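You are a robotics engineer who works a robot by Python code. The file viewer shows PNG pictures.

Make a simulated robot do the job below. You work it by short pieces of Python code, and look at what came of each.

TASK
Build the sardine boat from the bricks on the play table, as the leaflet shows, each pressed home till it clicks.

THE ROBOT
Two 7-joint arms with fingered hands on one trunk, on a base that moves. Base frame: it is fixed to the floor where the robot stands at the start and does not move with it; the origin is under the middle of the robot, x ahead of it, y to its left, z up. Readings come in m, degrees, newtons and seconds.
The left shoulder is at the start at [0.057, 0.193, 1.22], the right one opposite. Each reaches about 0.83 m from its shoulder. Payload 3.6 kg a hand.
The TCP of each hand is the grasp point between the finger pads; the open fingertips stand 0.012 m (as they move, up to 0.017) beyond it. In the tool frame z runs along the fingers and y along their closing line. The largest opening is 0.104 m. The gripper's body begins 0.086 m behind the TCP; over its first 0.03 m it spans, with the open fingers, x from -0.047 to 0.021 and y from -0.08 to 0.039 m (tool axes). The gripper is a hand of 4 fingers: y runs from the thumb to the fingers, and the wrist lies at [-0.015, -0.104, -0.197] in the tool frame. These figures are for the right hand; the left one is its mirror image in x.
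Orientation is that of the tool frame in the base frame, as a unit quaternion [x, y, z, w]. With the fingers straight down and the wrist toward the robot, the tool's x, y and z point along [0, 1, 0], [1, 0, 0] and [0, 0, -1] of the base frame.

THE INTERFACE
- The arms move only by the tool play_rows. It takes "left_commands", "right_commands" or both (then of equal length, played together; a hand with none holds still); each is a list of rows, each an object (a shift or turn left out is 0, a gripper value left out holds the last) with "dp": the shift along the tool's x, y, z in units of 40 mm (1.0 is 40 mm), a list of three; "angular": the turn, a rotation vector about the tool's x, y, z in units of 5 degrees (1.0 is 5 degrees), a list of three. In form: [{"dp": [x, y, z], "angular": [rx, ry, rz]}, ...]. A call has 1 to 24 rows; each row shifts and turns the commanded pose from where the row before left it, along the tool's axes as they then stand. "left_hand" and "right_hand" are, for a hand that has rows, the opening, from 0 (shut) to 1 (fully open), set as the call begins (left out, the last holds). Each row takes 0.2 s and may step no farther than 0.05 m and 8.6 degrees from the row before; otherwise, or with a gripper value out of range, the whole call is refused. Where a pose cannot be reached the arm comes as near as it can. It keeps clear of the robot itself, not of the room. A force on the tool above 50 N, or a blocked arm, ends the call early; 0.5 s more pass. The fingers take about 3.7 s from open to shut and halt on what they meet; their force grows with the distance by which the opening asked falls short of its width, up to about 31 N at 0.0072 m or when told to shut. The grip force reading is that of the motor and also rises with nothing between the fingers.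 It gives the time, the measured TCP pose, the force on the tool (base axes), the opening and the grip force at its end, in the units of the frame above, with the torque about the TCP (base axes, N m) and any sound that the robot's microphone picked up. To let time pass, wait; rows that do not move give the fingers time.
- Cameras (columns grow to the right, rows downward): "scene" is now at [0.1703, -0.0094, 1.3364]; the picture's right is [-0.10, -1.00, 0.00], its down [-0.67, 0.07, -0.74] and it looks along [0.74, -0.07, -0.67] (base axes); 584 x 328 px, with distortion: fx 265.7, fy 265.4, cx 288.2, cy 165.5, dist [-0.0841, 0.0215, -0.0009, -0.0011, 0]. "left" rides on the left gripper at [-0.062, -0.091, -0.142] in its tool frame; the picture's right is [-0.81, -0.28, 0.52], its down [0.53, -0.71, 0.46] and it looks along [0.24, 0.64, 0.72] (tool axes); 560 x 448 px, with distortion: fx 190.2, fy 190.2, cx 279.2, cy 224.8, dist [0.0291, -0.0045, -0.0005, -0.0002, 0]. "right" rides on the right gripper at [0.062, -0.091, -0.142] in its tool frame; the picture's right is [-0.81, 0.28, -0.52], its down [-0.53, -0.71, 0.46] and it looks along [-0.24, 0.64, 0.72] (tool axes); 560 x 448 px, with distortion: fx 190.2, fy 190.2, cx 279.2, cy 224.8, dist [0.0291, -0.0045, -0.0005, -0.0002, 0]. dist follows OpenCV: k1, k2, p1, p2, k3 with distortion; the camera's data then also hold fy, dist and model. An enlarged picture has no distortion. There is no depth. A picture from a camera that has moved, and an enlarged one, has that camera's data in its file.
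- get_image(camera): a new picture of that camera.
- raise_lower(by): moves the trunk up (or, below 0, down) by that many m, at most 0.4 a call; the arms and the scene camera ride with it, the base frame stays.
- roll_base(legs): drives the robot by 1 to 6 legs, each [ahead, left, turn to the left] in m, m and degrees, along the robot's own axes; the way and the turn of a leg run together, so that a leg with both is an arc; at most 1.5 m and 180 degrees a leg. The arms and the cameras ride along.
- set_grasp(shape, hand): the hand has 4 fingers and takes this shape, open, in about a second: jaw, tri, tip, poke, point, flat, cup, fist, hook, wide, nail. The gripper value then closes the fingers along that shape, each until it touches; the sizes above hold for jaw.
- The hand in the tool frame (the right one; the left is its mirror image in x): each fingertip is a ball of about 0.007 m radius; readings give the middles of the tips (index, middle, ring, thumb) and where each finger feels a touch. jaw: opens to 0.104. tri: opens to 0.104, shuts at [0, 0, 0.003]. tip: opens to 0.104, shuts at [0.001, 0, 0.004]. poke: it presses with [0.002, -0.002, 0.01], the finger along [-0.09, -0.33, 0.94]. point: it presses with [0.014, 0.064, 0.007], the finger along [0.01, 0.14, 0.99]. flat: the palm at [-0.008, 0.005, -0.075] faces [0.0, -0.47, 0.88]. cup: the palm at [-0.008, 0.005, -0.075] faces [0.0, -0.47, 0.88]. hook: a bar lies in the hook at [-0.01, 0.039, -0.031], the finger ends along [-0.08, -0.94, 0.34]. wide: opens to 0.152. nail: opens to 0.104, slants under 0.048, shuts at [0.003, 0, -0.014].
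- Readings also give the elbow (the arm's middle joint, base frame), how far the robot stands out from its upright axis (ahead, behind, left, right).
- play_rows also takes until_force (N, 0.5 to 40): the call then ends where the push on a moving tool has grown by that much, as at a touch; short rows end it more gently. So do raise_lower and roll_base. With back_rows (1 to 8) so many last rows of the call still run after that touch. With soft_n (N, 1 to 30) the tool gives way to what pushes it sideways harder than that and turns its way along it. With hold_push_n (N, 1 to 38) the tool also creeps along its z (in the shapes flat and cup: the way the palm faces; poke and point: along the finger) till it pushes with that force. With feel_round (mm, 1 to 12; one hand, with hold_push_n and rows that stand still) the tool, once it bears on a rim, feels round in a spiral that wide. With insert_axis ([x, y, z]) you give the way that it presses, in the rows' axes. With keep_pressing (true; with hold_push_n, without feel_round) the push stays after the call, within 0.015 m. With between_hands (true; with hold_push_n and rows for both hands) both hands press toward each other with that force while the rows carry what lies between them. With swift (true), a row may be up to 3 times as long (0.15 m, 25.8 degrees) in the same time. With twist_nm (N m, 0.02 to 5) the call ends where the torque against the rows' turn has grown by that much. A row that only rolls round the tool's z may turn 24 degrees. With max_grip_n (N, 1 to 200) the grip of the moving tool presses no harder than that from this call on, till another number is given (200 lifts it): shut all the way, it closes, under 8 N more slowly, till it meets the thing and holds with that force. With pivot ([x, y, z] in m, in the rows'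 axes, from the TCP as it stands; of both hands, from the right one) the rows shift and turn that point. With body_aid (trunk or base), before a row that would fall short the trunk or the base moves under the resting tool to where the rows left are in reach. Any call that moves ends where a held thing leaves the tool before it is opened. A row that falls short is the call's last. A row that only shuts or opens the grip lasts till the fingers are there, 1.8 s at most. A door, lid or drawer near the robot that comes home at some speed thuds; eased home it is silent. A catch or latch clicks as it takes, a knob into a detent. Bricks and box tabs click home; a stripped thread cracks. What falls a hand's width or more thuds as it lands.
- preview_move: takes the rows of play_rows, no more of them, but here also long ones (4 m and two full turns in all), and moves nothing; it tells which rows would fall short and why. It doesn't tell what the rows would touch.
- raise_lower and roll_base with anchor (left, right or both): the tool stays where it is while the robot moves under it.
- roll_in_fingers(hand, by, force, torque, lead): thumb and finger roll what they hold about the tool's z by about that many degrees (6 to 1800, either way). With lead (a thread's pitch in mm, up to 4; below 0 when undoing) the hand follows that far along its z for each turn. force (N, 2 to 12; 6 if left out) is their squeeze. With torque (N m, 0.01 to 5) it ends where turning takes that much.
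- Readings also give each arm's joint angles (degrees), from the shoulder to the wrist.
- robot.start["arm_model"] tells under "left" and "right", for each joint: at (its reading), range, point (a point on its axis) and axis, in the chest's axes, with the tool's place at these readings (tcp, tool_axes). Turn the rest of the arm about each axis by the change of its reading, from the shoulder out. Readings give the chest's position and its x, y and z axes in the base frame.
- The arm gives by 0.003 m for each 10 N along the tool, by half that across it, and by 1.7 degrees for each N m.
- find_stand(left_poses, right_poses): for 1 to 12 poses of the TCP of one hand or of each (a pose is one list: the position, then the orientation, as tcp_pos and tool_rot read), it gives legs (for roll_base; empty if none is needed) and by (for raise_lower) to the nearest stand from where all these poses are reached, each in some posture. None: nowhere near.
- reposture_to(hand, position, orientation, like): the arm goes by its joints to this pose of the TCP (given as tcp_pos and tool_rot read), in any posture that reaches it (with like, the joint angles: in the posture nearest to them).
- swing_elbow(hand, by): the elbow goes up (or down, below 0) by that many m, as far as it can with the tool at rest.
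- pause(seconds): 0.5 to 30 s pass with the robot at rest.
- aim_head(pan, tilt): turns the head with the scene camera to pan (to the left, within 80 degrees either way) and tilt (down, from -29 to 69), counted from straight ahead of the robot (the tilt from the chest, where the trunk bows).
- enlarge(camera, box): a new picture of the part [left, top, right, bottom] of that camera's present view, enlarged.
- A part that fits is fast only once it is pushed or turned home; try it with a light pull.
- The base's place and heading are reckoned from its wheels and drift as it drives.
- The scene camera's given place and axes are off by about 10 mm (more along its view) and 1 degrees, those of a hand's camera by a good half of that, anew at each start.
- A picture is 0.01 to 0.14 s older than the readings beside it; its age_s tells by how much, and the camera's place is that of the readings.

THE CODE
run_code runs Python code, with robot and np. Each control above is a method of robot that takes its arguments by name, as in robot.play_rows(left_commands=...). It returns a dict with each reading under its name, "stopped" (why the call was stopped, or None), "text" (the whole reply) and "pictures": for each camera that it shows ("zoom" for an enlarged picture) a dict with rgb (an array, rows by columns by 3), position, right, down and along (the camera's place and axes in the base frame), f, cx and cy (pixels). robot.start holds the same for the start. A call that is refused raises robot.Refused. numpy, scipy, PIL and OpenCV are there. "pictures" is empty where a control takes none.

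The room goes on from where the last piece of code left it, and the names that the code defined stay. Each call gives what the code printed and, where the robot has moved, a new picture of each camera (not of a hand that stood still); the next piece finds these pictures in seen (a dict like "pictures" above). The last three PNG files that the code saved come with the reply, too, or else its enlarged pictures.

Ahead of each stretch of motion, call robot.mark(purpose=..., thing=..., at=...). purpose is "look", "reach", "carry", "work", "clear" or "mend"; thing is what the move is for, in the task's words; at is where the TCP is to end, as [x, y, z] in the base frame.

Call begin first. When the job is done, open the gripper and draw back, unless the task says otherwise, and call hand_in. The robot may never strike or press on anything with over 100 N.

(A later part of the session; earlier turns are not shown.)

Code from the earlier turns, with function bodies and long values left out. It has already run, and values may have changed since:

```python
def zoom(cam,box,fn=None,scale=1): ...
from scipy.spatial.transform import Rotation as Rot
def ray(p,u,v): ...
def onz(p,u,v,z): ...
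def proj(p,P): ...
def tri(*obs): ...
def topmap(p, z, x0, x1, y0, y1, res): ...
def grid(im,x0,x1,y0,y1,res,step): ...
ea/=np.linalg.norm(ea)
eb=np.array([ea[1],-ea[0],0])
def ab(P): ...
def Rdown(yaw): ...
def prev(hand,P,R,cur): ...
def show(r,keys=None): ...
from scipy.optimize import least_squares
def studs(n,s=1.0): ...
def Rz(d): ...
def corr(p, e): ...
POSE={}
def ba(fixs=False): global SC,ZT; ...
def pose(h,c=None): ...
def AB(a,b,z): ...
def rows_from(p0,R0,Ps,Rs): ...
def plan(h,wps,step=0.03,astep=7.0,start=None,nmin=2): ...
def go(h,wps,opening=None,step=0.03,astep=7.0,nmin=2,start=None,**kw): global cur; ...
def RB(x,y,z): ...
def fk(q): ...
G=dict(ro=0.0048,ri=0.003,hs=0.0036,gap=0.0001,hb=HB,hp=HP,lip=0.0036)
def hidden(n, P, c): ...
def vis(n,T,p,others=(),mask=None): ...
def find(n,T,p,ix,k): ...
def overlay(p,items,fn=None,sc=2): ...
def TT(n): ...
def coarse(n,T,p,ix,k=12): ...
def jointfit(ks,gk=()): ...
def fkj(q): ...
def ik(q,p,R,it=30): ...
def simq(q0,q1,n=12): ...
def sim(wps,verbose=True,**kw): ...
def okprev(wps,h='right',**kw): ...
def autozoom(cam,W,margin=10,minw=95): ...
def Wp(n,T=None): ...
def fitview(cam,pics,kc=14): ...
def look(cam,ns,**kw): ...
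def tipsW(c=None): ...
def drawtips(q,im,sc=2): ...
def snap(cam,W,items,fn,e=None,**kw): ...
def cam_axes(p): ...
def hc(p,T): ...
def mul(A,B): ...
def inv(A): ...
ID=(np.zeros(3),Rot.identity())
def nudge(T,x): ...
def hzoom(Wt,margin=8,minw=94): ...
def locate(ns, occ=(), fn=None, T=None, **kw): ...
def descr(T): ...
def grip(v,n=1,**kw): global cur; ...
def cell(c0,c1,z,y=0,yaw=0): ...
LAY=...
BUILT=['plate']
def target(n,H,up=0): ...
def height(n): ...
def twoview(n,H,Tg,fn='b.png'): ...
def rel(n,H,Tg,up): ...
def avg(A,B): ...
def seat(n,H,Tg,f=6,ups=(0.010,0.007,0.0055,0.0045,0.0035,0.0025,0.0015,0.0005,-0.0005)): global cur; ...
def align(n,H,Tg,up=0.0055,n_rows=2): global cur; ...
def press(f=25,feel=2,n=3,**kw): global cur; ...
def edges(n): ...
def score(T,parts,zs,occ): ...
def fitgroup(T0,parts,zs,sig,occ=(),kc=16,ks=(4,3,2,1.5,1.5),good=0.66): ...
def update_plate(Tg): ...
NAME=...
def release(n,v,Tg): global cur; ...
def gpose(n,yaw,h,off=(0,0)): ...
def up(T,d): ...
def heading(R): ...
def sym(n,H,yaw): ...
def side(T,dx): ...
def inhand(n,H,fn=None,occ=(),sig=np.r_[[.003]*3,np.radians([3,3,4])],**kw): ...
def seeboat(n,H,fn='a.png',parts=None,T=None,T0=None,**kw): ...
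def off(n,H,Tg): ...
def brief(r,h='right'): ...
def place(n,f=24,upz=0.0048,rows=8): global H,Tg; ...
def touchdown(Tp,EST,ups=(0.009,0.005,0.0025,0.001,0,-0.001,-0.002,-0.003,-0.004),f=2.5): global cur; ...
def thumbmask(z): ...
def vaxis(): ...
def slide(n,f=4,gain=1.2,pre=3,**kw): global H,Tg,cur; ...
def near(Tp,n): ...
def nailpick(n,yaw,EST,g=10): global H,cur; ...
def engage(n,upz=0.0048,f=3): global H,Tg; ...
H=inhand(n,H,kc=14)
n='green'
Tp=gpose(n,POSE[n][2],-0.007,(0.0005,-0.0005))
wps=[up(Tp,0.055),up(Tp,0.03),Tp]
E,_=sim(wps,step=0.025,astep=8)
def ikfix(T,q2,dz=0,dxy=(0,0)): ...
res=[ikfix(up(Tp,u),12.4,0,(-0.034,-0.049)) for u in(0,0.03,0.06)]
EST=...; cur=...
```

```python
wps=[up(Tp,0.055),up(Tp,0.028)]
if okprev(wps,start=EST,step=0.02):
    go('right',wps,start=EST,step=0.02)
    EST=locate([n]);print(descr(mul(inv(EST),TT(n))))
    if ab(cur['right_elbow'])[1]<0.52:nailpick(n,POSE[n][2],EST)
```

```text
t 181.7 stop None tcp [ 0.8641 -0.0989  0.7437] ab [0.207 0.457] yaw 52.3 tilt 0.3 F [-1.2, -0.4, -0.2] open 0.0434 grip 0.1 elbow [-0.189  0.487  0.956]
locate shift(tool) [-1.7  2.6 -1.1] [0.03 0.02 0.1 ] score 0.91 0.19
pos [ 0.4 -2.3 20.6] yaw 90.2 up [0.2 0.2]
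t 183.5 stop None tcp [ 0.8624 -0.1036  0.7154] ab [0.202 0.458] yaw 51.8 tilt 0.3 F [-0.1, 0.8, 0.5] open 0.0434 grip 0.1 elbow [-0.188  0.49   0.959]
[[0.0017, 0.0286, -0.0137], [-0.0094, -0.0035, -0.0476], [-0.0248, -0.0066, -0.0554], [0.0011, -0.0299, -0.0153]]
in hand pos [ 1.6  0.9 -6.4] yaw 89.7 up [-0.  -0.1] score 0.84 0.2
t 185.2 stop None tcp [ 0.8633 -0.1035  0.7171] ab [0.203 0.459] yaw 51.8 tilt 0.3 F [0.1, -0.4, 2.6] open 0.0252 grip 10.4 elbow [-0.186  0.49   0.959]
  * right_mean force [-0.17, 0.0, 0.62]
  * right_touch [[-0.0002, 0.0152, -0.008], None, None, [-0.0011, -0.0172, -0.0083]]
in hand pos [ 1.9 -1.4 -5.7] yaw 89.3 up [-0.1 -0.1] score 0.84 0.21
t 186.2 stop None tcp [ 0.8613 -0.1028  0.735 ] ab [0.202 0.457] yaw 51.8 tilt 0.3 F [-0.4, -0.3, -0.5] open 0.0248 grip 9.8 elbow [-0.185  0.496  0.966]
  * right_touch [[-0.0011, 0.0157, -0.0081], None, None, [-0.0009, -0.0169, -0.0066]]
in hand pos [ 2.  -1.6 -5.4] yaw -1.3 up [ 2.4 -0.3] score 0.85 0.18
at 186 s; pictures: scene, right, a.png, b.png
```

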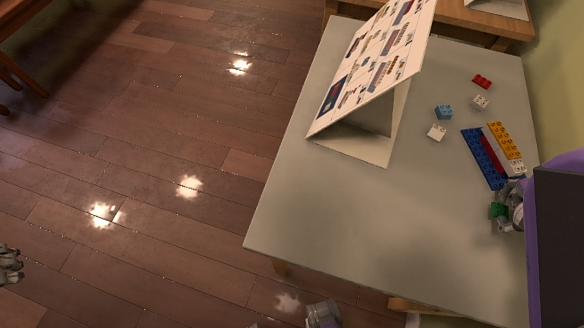

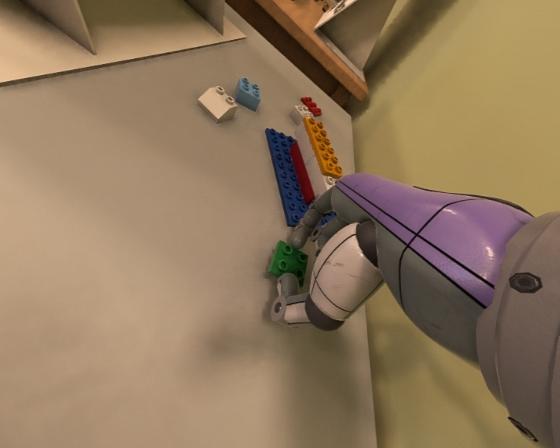

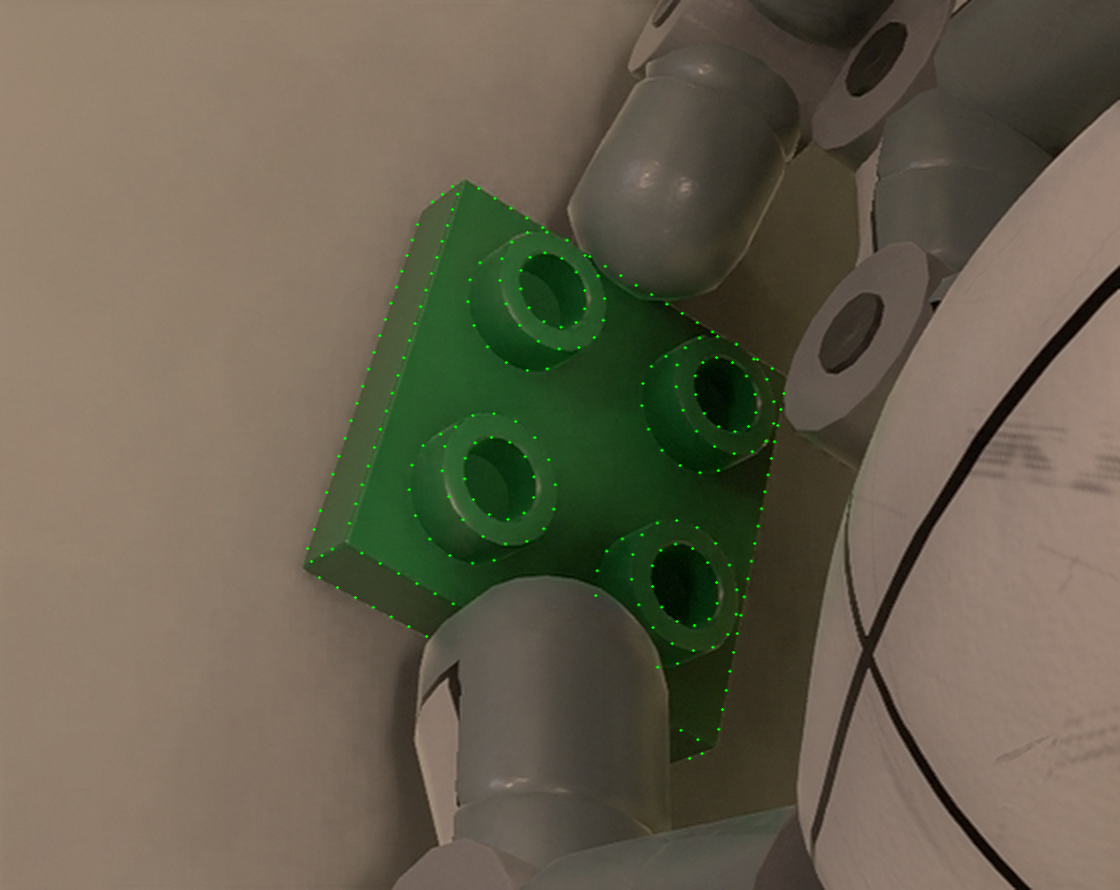

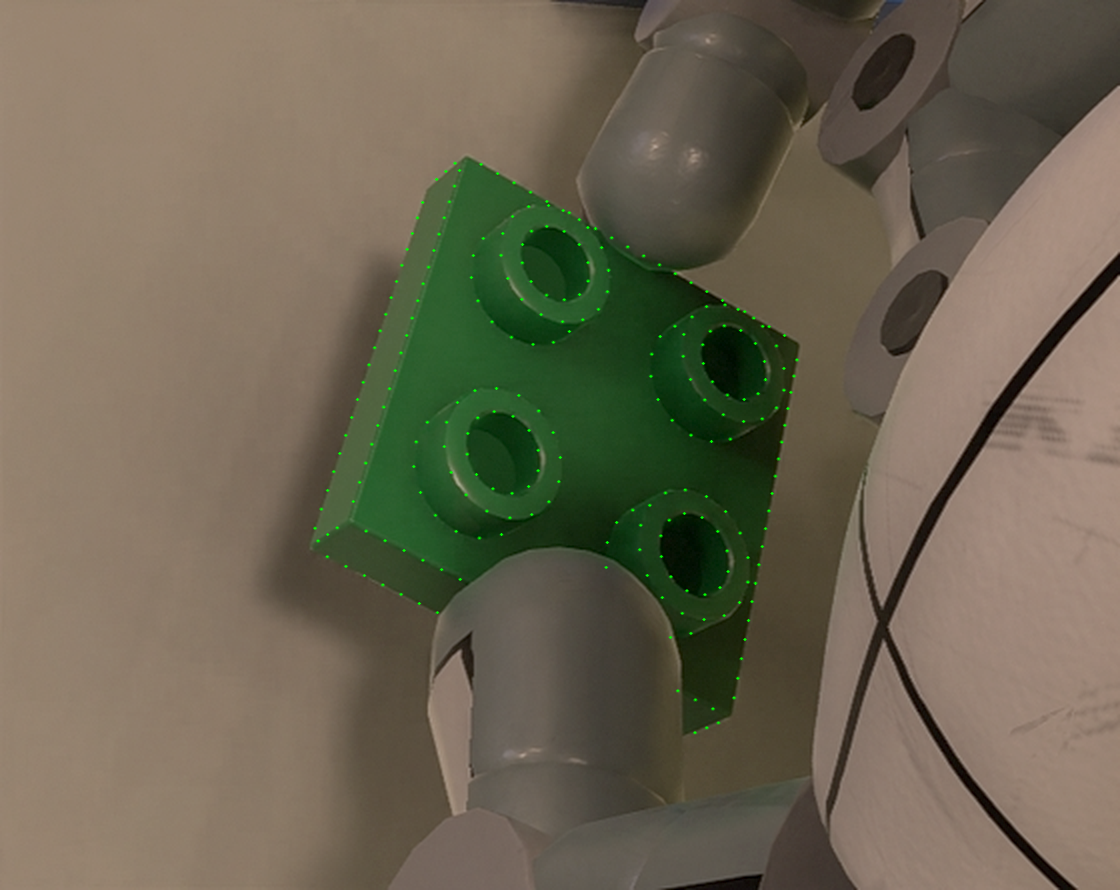

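```python
for m in POSE:POSE[m]=POSE[m]+[0.0025,0.0008,0]
T1=target(n,H,0.013);p,R=pose('right');wps=[(np.r_[p[:2]+0.01*ea[:2],0.782],Rdown(45)),up(T1,0.014),T1];E,Wr=sim(wps,step=0.025,astep=8)
if E[:,1].max()<0.525 and okprev(wps,step=0.025,astep=8):
    go('right',wps,step=0.025,astep=8);H=inhand(n,H,kc=10);Tg=seeboat(n,H,'b.png')
    if np.linalg.norm(off(n,H,Tg)[0][:2])<0.007 and engage(n):
        grip(0,1,max_grip_n=28)
        press(20,0,10,insert_axis=vaxis());H=inhand(n,H,kc=14);Tg=seeboat(n,H)
```

```text
sim: elbow end [-0.002  0.428  0.883] max b 0.498 min z 0.883 wrist end [0.269 0.388 0.978] b range 0.388 0.46 err 0.0 q [  17.   25.   38.  112.   -6. -100.   66.]
t 189.0 stop None tcp [ 0.946  -0.0024  0.7803] ab [0.332 0.472] yaw -8.4 tilt 2.5 F [-0.7, 0.9, -0.8] open 0.0248 grip 10.4 elbow [0.001 0.429 0.882]
  * right_touch [[-0.001, 0.015, -0.0076], None, None, [-0.0027, -0.0165, -0.0067]]
in hand pos [ 1.7 -1.6 -5. ] yaw -1.3 up [ 6.1 -0.3] score 0.82 0.16
boat shift(tool) [-0.2 -1.2  0.3] [ 0.1   0.02 -0.28] score 0.80 0.21
>> piece from its seat: pos [-1.  -0.4 12.6] yaw -0.4 up [ 3.6 -0.2]
plate [9.46200e-01 1.63000e-02 8.32968e+01] z 0.7217
t 190.0 stop None tcp [ 9.473e-01 -7.000e-04  7.740e-01] ab [0.335 0.472] yaw -7.9 tilt 6.2 F [0.1, -0.1, -0.3] open 0.0248 grip 10.0 elbow [-0.015  0.429  0.88 ]
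  * right_touch [[-0.0009, 0.0152, -0.0085], None, None, [-0.002, -0.0173, -0.0069]]
in hand pos [ 1.7 -1.6 -5. ] yaw -1.3 up [ 6.3 -0.3] score 0.85 0.18
boat shift(tool) [ 0.3  1.5 -0.5] [0.03 0.07 0.01] score 0.80 0.2
>> piece from its seat: pos [0.3 0.  5.4] yaw 0.1 up [0.1 0.1]
plate [9.47700e-01 1.63000e-02 8.32898e+01] z 0.7226
t 191.0 stop None tcp [ 0.9461 -0.0013  0.7716] ab [0.333 0.471] yaw -7.7 tilt 6.2 F [-0.8, 0.2, 3.0] open 0.0249 grip 9.5 elbow [-0.014  0.428  0.876]
  * right_touch [[-0.0009, 0.0156, -0.008], None, None, [-0.0002, -0.0176, -0.0073]]
in hand pos [ 1.7 -1.6 -5.2] yaw -1.2 up [ 5.6 -0.3] score 0.83 0.18
boat shift(tool) [-0.5 -1.  -0.4] [-0.04  0.12  0.01] score 0.81 0.21
>> piece from its seat: pos [0.1 0.1 3.4] yaw 0.2 up [-0.5  0.1]
plate [9.46700e-01 1.59000e-02 8.32785e+01] z 0.7224
t 191.6 stop None tcp [ 0.9461 -0.0015  0.7715] ab [0.333 0.472] yaw -7.7 tilt 6.2 F [-0.2, -1.0, 3.8] open 0.0247 grip 27.7 elbow [-0.014  0.428  0.876]
  * right_mean force [-0.47, 0.14, 3.7]
  * right_touch [[-0.0015, 0.0149, -0.0085], None, None, [-0.0006, -0.0175, -0.0076]]
t 193.7 stop None tcp [ 0.9467 -0.0011  0.7675] ab [0.334 0.472] yaw -7.7 tilt 6.6 F [-3.8, -2.4, 18.8] open 0.0253 grip 28.0 elbow [-0.018  0.427  0.879]
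  * right_mean force [-3.26, -1.82, 16.19]
  * right_touch [[-0.0013, 0.0142, -0.0076], None, None, [-0.0013, -0.0171, -0.0072]]
  * heard click
in hand pos [ 2.4 -1.9 -5.7] yaw -1.3 up [6.3 0.1] score 0.85 0.15
boat shift(tool) [ 0.8 -0.  -0.1] [ 0.06  0.13 -0.05] score 0.82 0.21
>> piece from its seat: pos [ 0.1 -0.   0.1] yaw 0.2 up [-0.2  0. ]
plate [9.46800e-01 1.67000e-02 8.33311e+01] z 0.7222
at 194 s; pictures: scene, right, b.png, a.png
```

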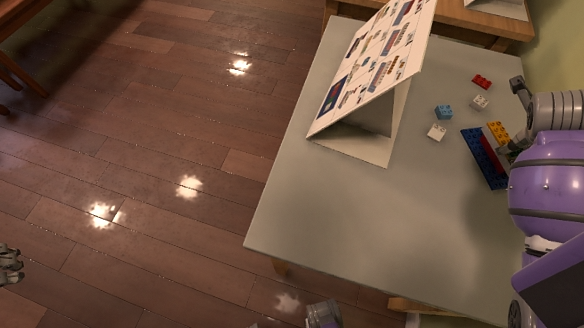

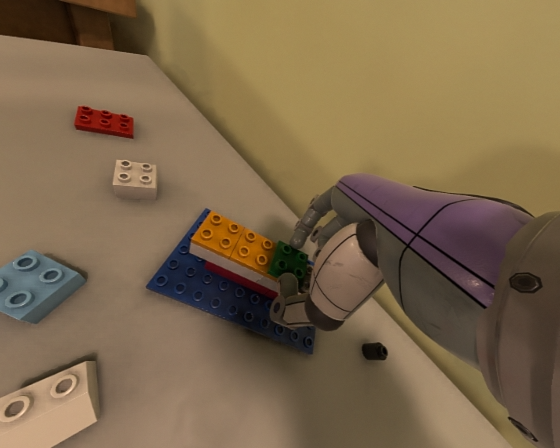

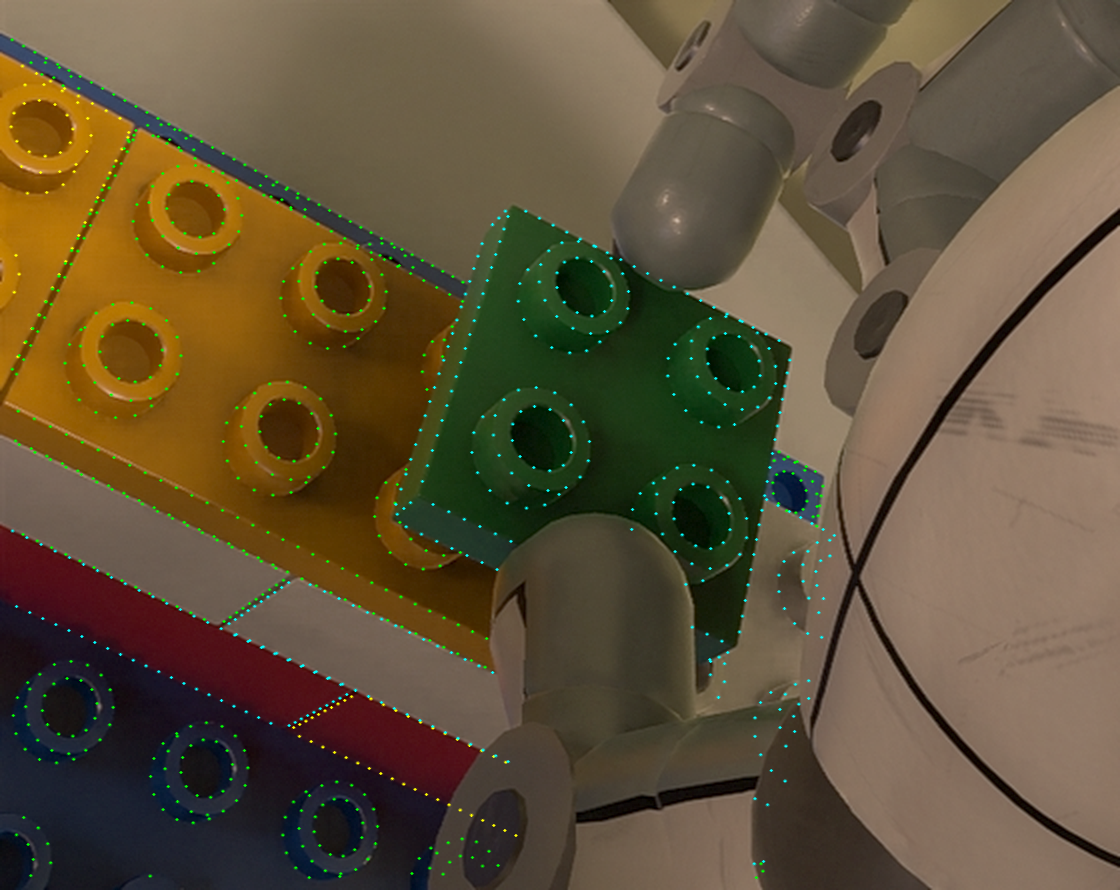

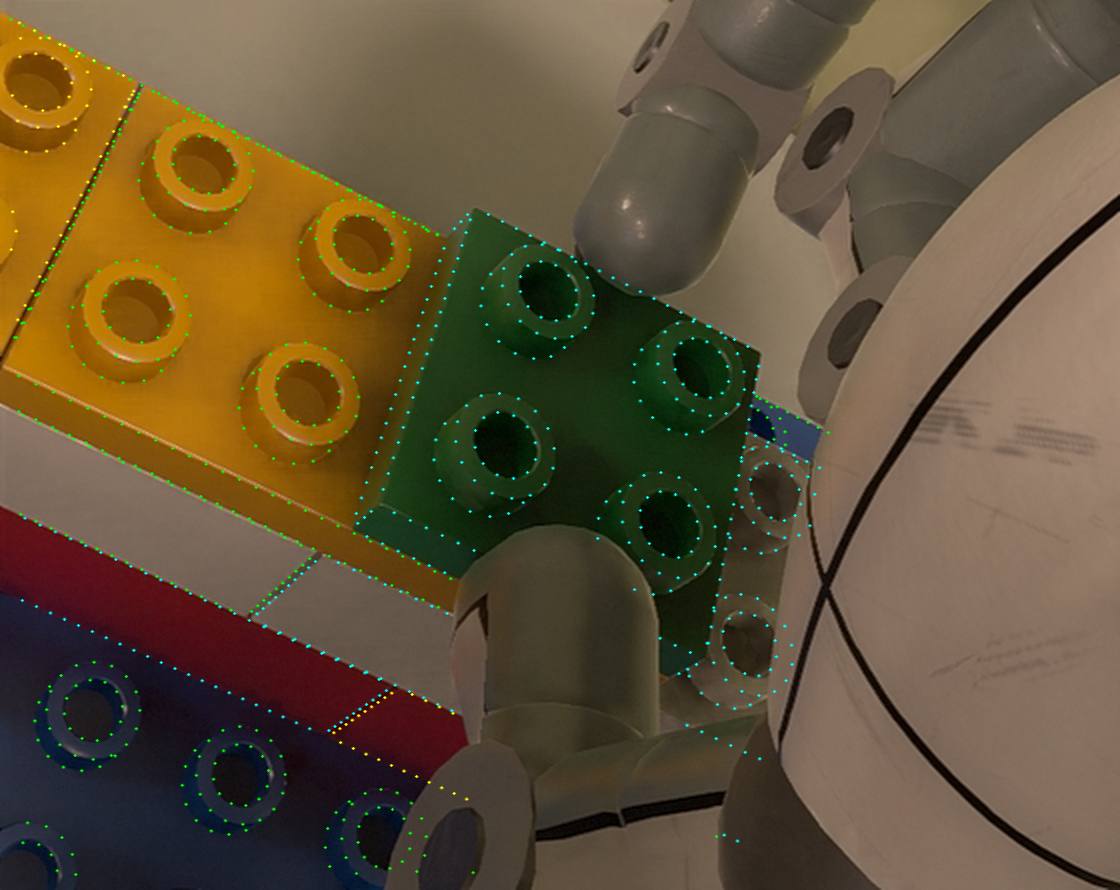

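```python
release(n,0.44,Tg)
n='slope';Tp=gpose(n,POSE[n][2]+90,-0.002,(0.000,-0.001));near(Tp,n)
robot.mark(purpose='reach',thing=NAME[n],at=Tp[0].tolist())
p,R=pose('right');wps=[up((p,R),0.033),((p+Tp[0])/2*[1,1,0]+[0,0,0.805],Rdown(72)),up(Tp,0.06),up(Tp,0.035)];E,Wr=sim(wps,step=0.025,astep=8.3)
if E[:,1].max()<0.525 and Wr[:,1].min()>0.31 and okprev(wps,step=0.025,astep=8.3):
    go('right',wps,step=0.025,astep=8.3);print(cur['right_fingertips'])
```

```text
plate [9.46800e-01 1.67000e-02 8.33311e+01] z 0.7222
eased [0.7, -0.9, 11.5] [0.947, -0.001, 0.7679] None
t 196.7 stop None tcp [9.475e-01 1.000e-04 7.673e-01] ab [0.335 0.472] yaw -7.7 tilt 6.4 F [-0.8, 0.0, 0.6] open 0.0461 grip 0.2 elbow [-0.018  0.427  0.879]
  * right_mean force [0.13, 0.29, 0.29]
near plate [-0.02  -0.083 -0.008] [-0.01  -0.093 -0.008]
sim: elbow end [0.074 0.516 0.989] max b 0.536 min z 0.881 wrist end [0.346 0.423 0.952] b range 0.394 0.44 err 0.0 q [ 11.  56.  18.  88.  88. -62. -56.]
at 197 s; pictures: scene, right
```

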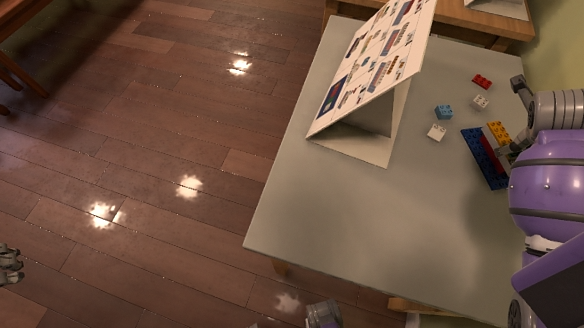

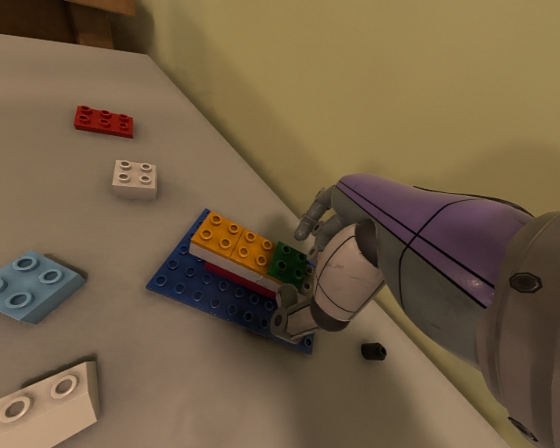

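```python
best=None
for s in(0.6,0.75,0.9):
  for y in(45,60,75):
    w=[up((p,R),0.033),((p+s*(Tp[0]-p))*[1,1,0]+[0,0,0.795],Rdown(y)),up(Tp,0.055),up(Tp,0.035)];E,Wr=sim(w,False,step=0.025,astep=8.3);print(s,y,E[:,1].max(),E[-1],Wr[:,1].min())
    if Wr[:,1].min()>0.345 and(best is None or E[:,1].max()<best[0]):best=(E[:,1].max(),w)
wps=best[1]
if best[0]<0.523 and okprev(wps,step=0.025,astep=8.3):
    go('right',wps,step=0.025,astep=8.3);print(cur['right_fingertips'])
```

```text
0.6 45 0.528 [0.074 0.515 0.987] 0.373
0.6 60 0.53 [0.074 0.515 0.989] 0.394
0.6 75 0.535 [0.075 0.517 0.991] 0.394
0.75 45 0.527 [0.073 0.514 0.986] 0.35
0.75 60 0.528 [0.074 0.515 0.987] 0.376
0.75 75 0.531 [0.074 0.516 0.989] 0.394
0.9 45 0.525 [0.073 0.514 0.985] 0.326
0.9 60 0.526 [0.073 0.514 0.986] 0.352
0.9 75 0.528 [0.074 0.515 0.987] 0.377
at 197 s; pictures: none, as the robot has not moved
```

```python
cur=robot.swing_elbow(hand='right',by=-0.012);brief(cur)
p,R=pose('right');wps=[up((p,R),0.03),((p+0.7*(Tp[0]-p))*[1,1,0]+[0,0,0.795],Rdown(68)),up(Tp,0.055),up(Tp,0.035)];E,Wr=sim(wps,step=0.025,astep=8.3)
if E[:,1].max()<0.52 and okprev(wps,step=0.025,astep=8.3):
    go('right',wps,step=0.025,astep=8.3);print(cur['right_fingertips'])
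```

```text
t 197.4 stop None tcp [0.9478 0.     0.7675] ab [0.335 0.472] yaw -7.8 tilt 6.4 F [0.8, 1.0, 0.6] open 0.0461 grip 0.1 elbow [-0.016  0.398  0.865]
sim: elbow end [0.068 0.502 0.967] max b 0.513 min z 0.868 wrist end [0.346 0.423 0.952] b range 0.394 0.423 err 0.0 q [ 14.  51.  21.  88.  82. -68. -56.]
t 201.8 stop None tcp [0.8365 0.1098 0.7485] ab [0.366 0.319] yaw 127.7 tilt 0.6 F [0.7, 0.0, -0.2] open 0.0461 grip 0.1 elbow [0.068 0.5   0.964]
[[0.0008, 0.0296, -0.014], [-0.0086, -0.0045, -0.048], [-0.0255, -0.0073, -0.0569], [0.0005, -0.031, -0.0154]]
at 202 s; pictures: scene, right
```

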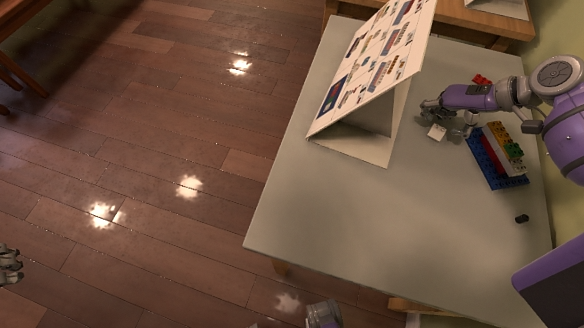

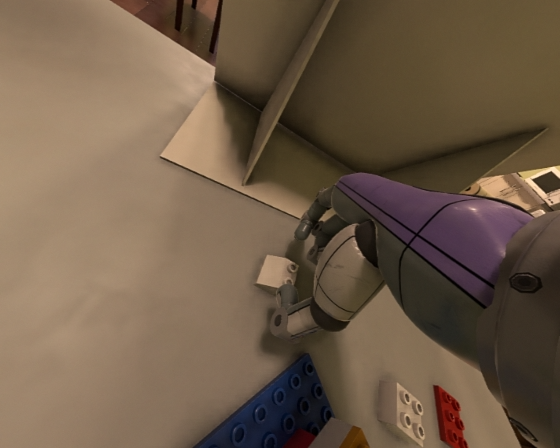

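```python
EST=locate([n,'w22']);print(descr(mul(inv(EST),TT(n))))
Tp=gpose(n,POSE[n][2]+90,-0.002,(0.002,-0.001))
def brickpick(n,Tp,EST,g=20):
    global cur,H
    go('right',[up(Tp,0.016),Tp],start=EST,step=0.012)
    H=inhand(n,mul(inv(Tp),TT(n)),sig=np.r_[[.003]*3,np.radians([.5,.5,2])])
    grip(0,2,max_grip_n=g);H=inhand(n,H,'a.png',kc=22)
    H=sym(n,H,-7);robot.mark(purpose='carry',thing=NAME[n],at=target(n,H)[0].tolist())
    if cur['right_grip_force']>0.7*g:
        cur=robot.play_rows(right_commands=[dict(dp=[0,0,-0.12]),dict(dp=[0,0,-0.3]),dict(dp=[0,0,-0.3])]);brief(cur)
        H=inhand(n,H,'b.png',kc=14,sig=np.r_[[.003]*3,np.radians([5,8,4])])
brickpick(n,Tp,EST,24)
```

```text
locate shift(tool) [ 0.1 -1.7 -0.3] [-0.01  0.17  0.12] score 0.77 0.23
pos [-0.7 -3.4 26.2] yaw -179.8 up [ 0.5 -0. ]
t 203.0 stop None tcp [0.8392 0.1092 0.7224] ab [0.367 0.321] yaw 127.7 tilt 0.3 F [-0.5, -0.6, -0.2] open 0.0461 grip 0.2 elbow [0.064 0.491 0.953]
in hand pos [ 2.1 -0.6 -1.7] yaw 179.9 up [-0.3 -0.2] score 0.51 0.21
t 204.9 stop None tcp [0.8392 0.1091 0.7228] ab [0.367 0.321] yaw 127.7 tilt 0.3 F [1.0, -0.3, -0.4] open 0.0249 grip 24.0 elbow [0.066 0.495 0.952]
  * right_mean force [-0.13, 0.15, 0.06]
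  * right_touch [[-0.0011, 0.0154, -0.0093], None, None, [0.0008, -0.0165, -0.0097]]
in hand pos [ 2.3 -1.9 -1.3] yaw 179.7 up [-1.  -0.1] score 0.54 0.21
t 206.0 stop None tcp [0.84   0.1082 0.7498] ab [0.366 0.323] yaw 127.7 tilt 0.3 F [0.6, 0.2, 0.8] open 0.0247 grip 23.7 elbow [0.07  0.5   0.964]
  * right_touch [[-0.0009, 0.0154, -0.0089], None, None, [0.0, -0.0174, -0.0097]]
in hand pos [ 2.3 -1.7 -1.1] yaw 179.1 up [-1.2 -0.1] score 0.60 0.25
at 206 s; pictures: scene, right, a.png, b.png
```

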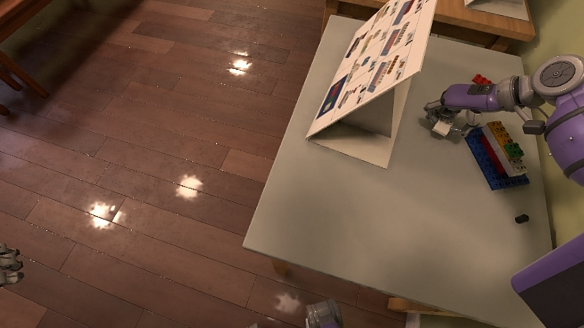

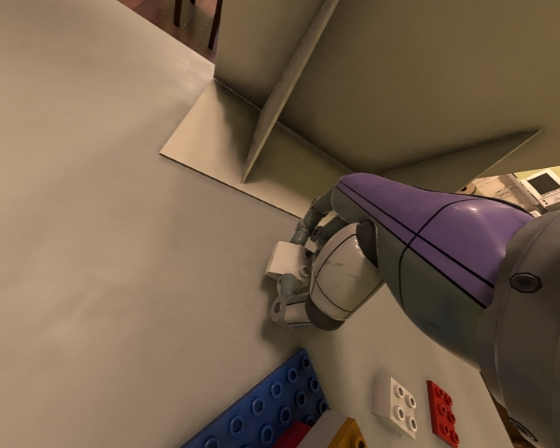

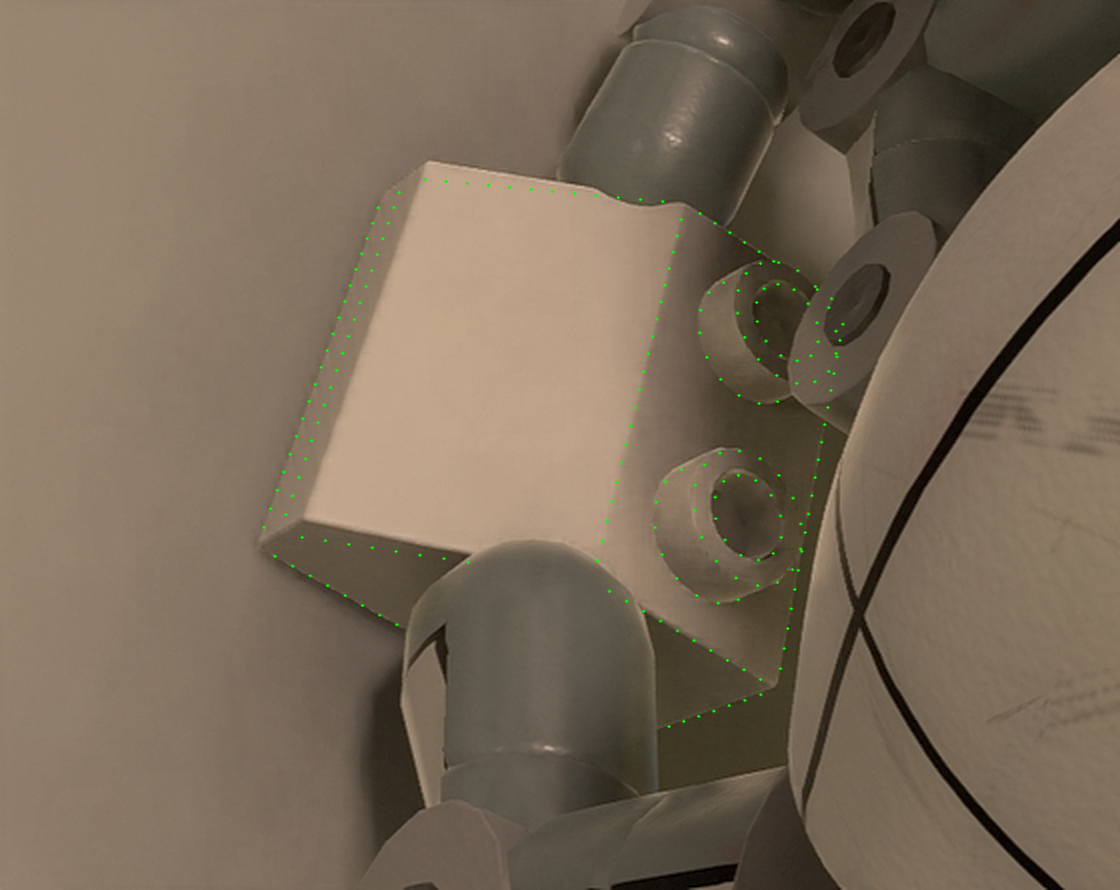

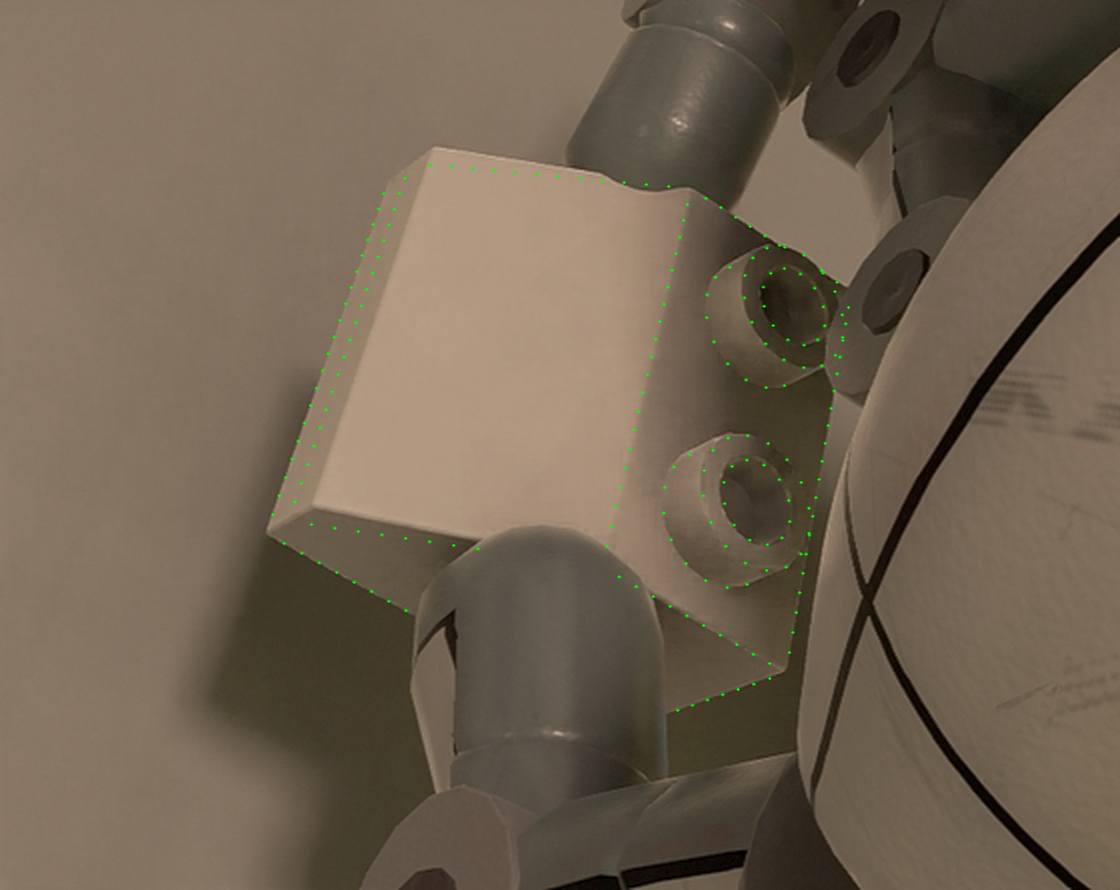

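```python
z=hzoom(Wp(n,H));sc_=[]
for lip in np.arange(0.0048,0.0068,0.0002):
    G['lip']=lip;sc_.append((score(H,[(n,ID)],[z],()),lip))
G['lip']=max(sc_)[1];print(max(sc_));H=inhand(n,H,kc=4)
T1=side(target(n,H,0.012),-0.004);print(heading(T1[1]));p,R=pose('right')
wps=[(np.r_[p[:2]+0.1*(T1[0]-p)[:2],0.785],Rdown(112)),((p+0.4*(T1[0]-p))*[1,1,0]+[0,0,0.802],Rdown(58)),side(up(T1,0.024),-0.004),T1];E,Wr=sim(wps,step=0.025,astep=8.2)
if E[:,1].max()<0.525 and Wr[:,1].min()>0.32 and okprev(wps,step=0.025,astep=8.2):
    go('right',wps,step=0.025,astep=8.2);H=inhand(n,H,kc=10);Tg=seeboat(n,H,'b.png')
    if np.linalg.norm(off(n,H,Tg)[0][:2])<0.008:print(engage(n))
```

```text
(np.float64(0.7294685990338164), np.float64(0.006399999999999997))
in hand pos [ 2.4 -1.7 -1.2] yaw 179.3 up [-1.4 -0.1] score 0.71 0.18
-7.368192635837962
sim: elbow end [-0.026  0.435  0.882] max b 0.522 min z 0.882 wrist end [0.246 0.399 0.975] b range 0.399 0.434 err 0.0001 q [  12.   23.   41.  115.   -5. -101.   63.]
t 210.2 stop None tcp [ 0.941  -0.0373  0.7767] ab [0.301 0.487] yaw -7.4 tilt 1.3 F [0.8, 0.6, -0.3] open 0.0247 grip 24.3 elbow [-0.024  0.427  0.878]
  * right_touch [[-0.0004, 0.0143, -0.0091], None, None, [0.0008, -0.018, -0.0105]]
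in hand pos [ 2.6 -1.6 -0.9] yaw -179.6 up [-1.4 -0.5] score 0.79 0.2
boat shift(tool) [1.2 0.2 0.2] [ 0.04 -0.03  0.1 ] score 0.85 0.2
>> piece from its seat: pos [ 5.  -1.2 10.9] yaw -1.0 up [ 0.1 -0.4]
plate [9.47200e-01 1.79000e-02 8.32336e+01] z 0.7218
t 211.3 stop None tcp [ 0.9433 -0.0336  0.7723] ab [0.305 0.487] yaw -6.7 tilt 1.2 F [0.8, -0.2, -0.5] open 0.0247 grip 24.3 elbow [-0.025  0.428  0.879]
  * right_touch [[-0.0011, 0.0142, -0.0092], None, None, [0.0008, -0.0165, -0.0104]]
in hand pos [ 2.3 -1.2 -0.5] yaw -179.5 up [-0.9 -0.9] score 0.66 0.22
boat shift(tool) [-1.2  0.1 -0.6] [ 0.02  0.07 -0.07] score 0.84 0.21
>> piece from its seat: pos [0.1 0.8 5.4] yaw -0.6 up [-0.2 -0.4]
plate [9.4710e-01 1.6700e-02 8.3298e+01] z 0.7226
t 212.0 stop None tcp [ 0.9418 -0.0336  0.7692] ab [0.304 0.486] yaw -6.7 tilt 1.2 F [1.3, -0.3, 1.6] open 0.0247 grip 24.1 elbow [-0.023  0.426  0.877]
  * right_touch [[-0.0007, 0.0142, -0.0088], None, None, [0.0012, -0.0172, -0.0103]]
in hand pos [ 1.5 -0.6  0.4] yaw -180.0 up [-0.4 -1. ] score 0.62 0.22
boat shift(tool) [ 0.  -0.9  0.1] [0.08 0.06 0.22] score 0.85 0.2
>> piece from its seat: pos [1.1 1.  2.1] yaw 0.2 up [-0.8 -0.6]
plate [9.46300e-01 1.69000e-02 8.30807e+01] z 0.7219
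True
at 212 s; pictures: scene, right, b.png, a.png
```

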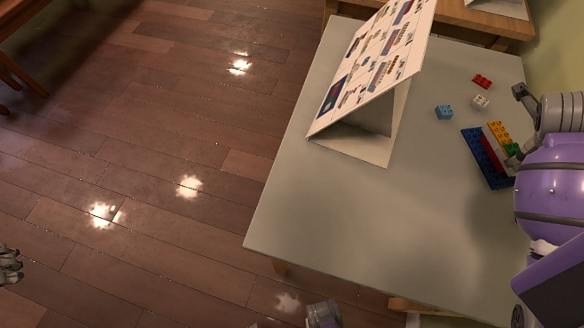

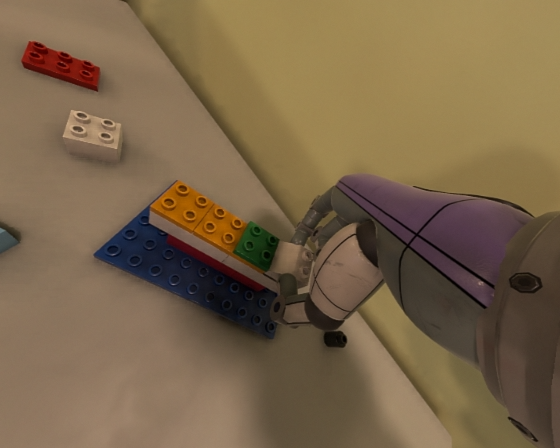

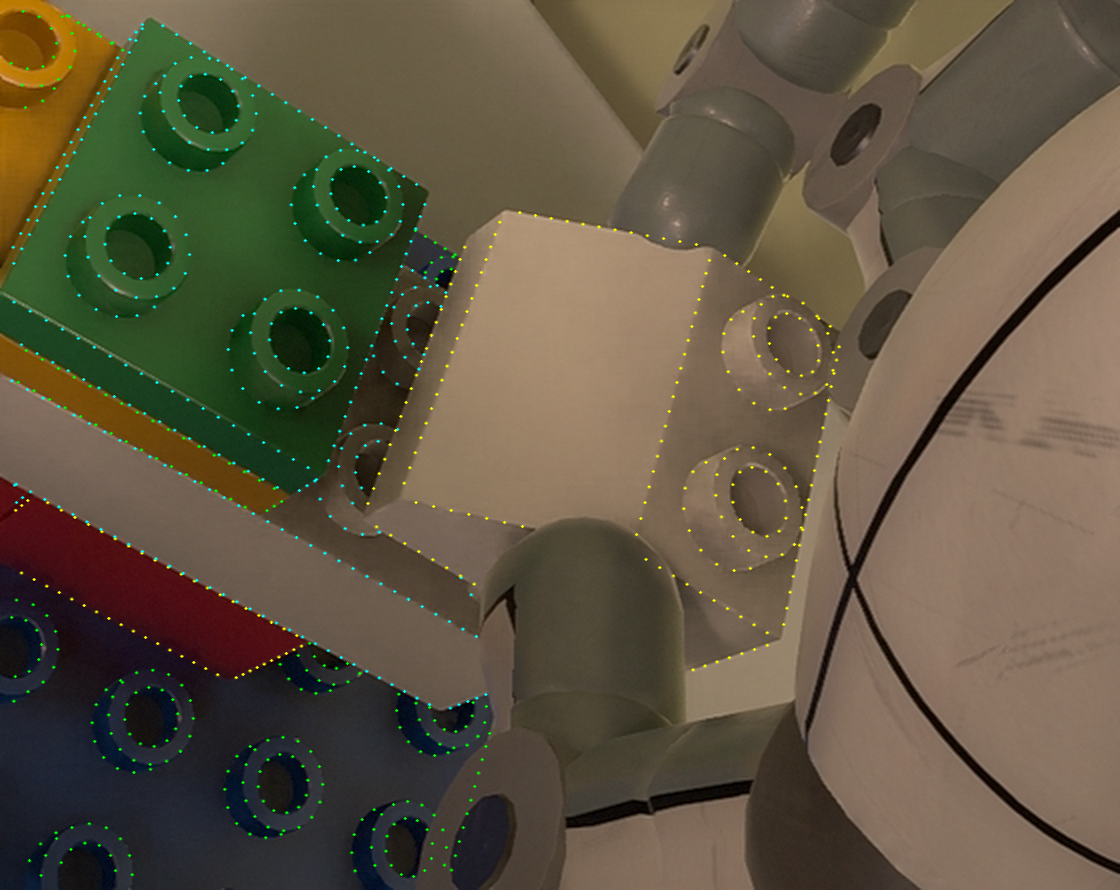

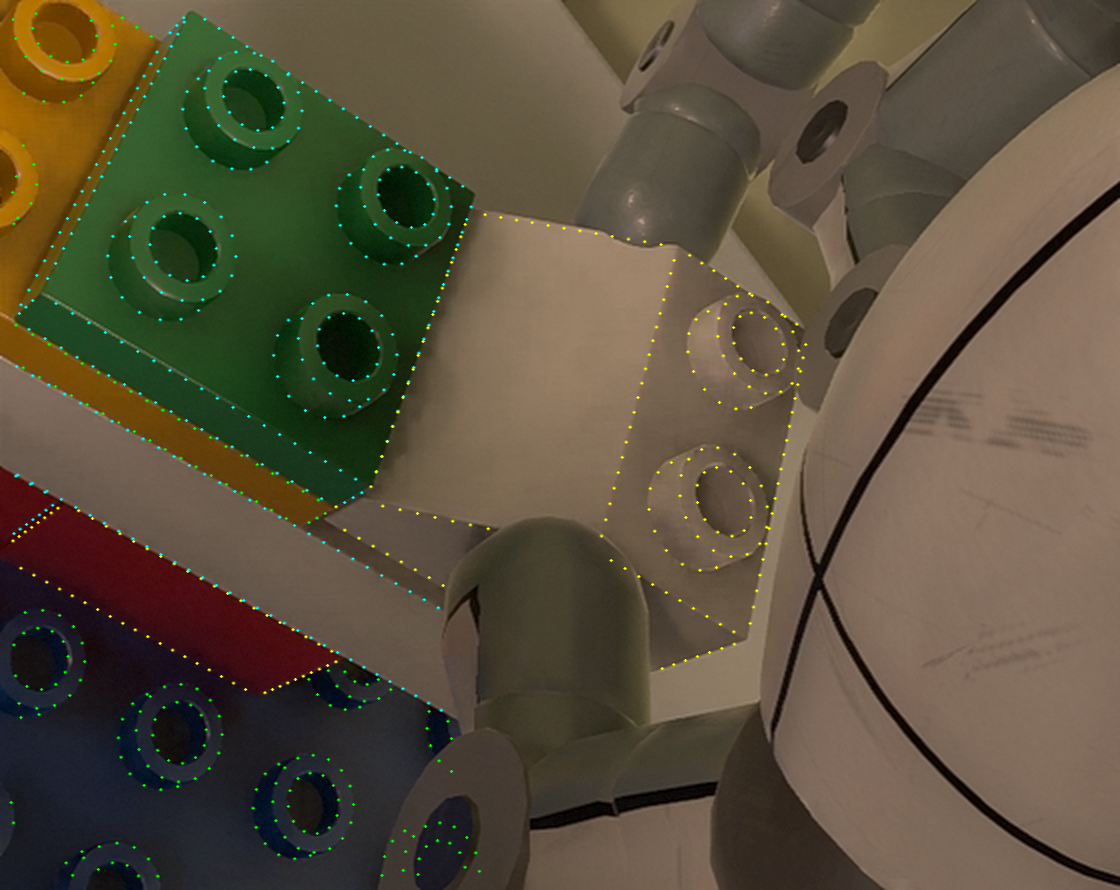

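```python
def boatocc():return [(b,mul(Tg,LAY[b])) for b in BUILT[-3:]]
H=inhand(n,(np.array([.0026,-.0016,-.0009]),H[1]),kc=3,occ=boatocc());o=off(n,H,Tg);print(descr(o))
if np.linalg.norm(o[0][:2])<0.0006:
    grip(0,1,max_grip_n=29)
    press(20,0,10,insert_axis=vaxis());Tg=seeboat(n,H);H=inhand(n,H,kc=14,occ=boatocc());Tg=seeboat(n,H)
```

```text
in hand pos [ 2.5 -1.5 -0.9] yaw -179.7 up [-1.2 -0.6] score 0.74 0.24
pos [0.1 0.1 3.4] yaw -0.1 up [ 0.  -0.2]
t 212.4 stop None tcp [ 0.9418 -0.0337  0.769 ] ab [0.304 0.486] yaw -6.7 tilt 1.2 F [0.2, -1.3, 1.6] open 0.0247 grip 29.0 elbow [-0.023  0.426  0.878]
  * right_mean force [0.13, -0.32, 1.79]
  * right_touch [[-0.0011, 0.0148, -0.0091], None, None, [-0.0009, -0.0171, -0.0091]]
t 214.6 stop None tcp [ 0.9423 -0.0322  0.7654] ab [0.306 0.485] yaw -6.3 tilt 1.1 F [-4.1, -3.4, 19.8] open 0.0256 grip 29.5 elbow [-0.025  0.427  0.878]
  * right_mean force [-3.09, -2.18, 16.13]
  * right_touch [[0.0004, 0.0149, -0.0088], None, None, [-0.0008, -0.0171, -0.0089]]
  * heard click
boat shift(tool) [ 2.3  0.2 -1.3] [ 0.11  0.05 -0.37] score 0.83 0.2
>> piece from its seat: pos [ 1.  -0.2 -1.8] yaw -0.0 up [-0.  -0.7]
plate [9.46700e-01 1.92000e-02 8.34441e+01] z 0.7233
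in hand pos [ 3.2 -0.9 -2.1] yaw 179.6 up [-1.7 -0.4] score 0.74 0.2
boat shift(tool) [-0.   0.  -1.3] [ 0.12  0.06 -0.01] score 0.83 0.19
>> piece from its seat: pos [ 0.3  0.5 -0.6] yaw 0.6 up [ 0.5 -0.5]
plate [9.46700e-01 1.92000e-02 8.34473e+01] z 0.7233
at 215 s; pictures: scene, right, a.png
```

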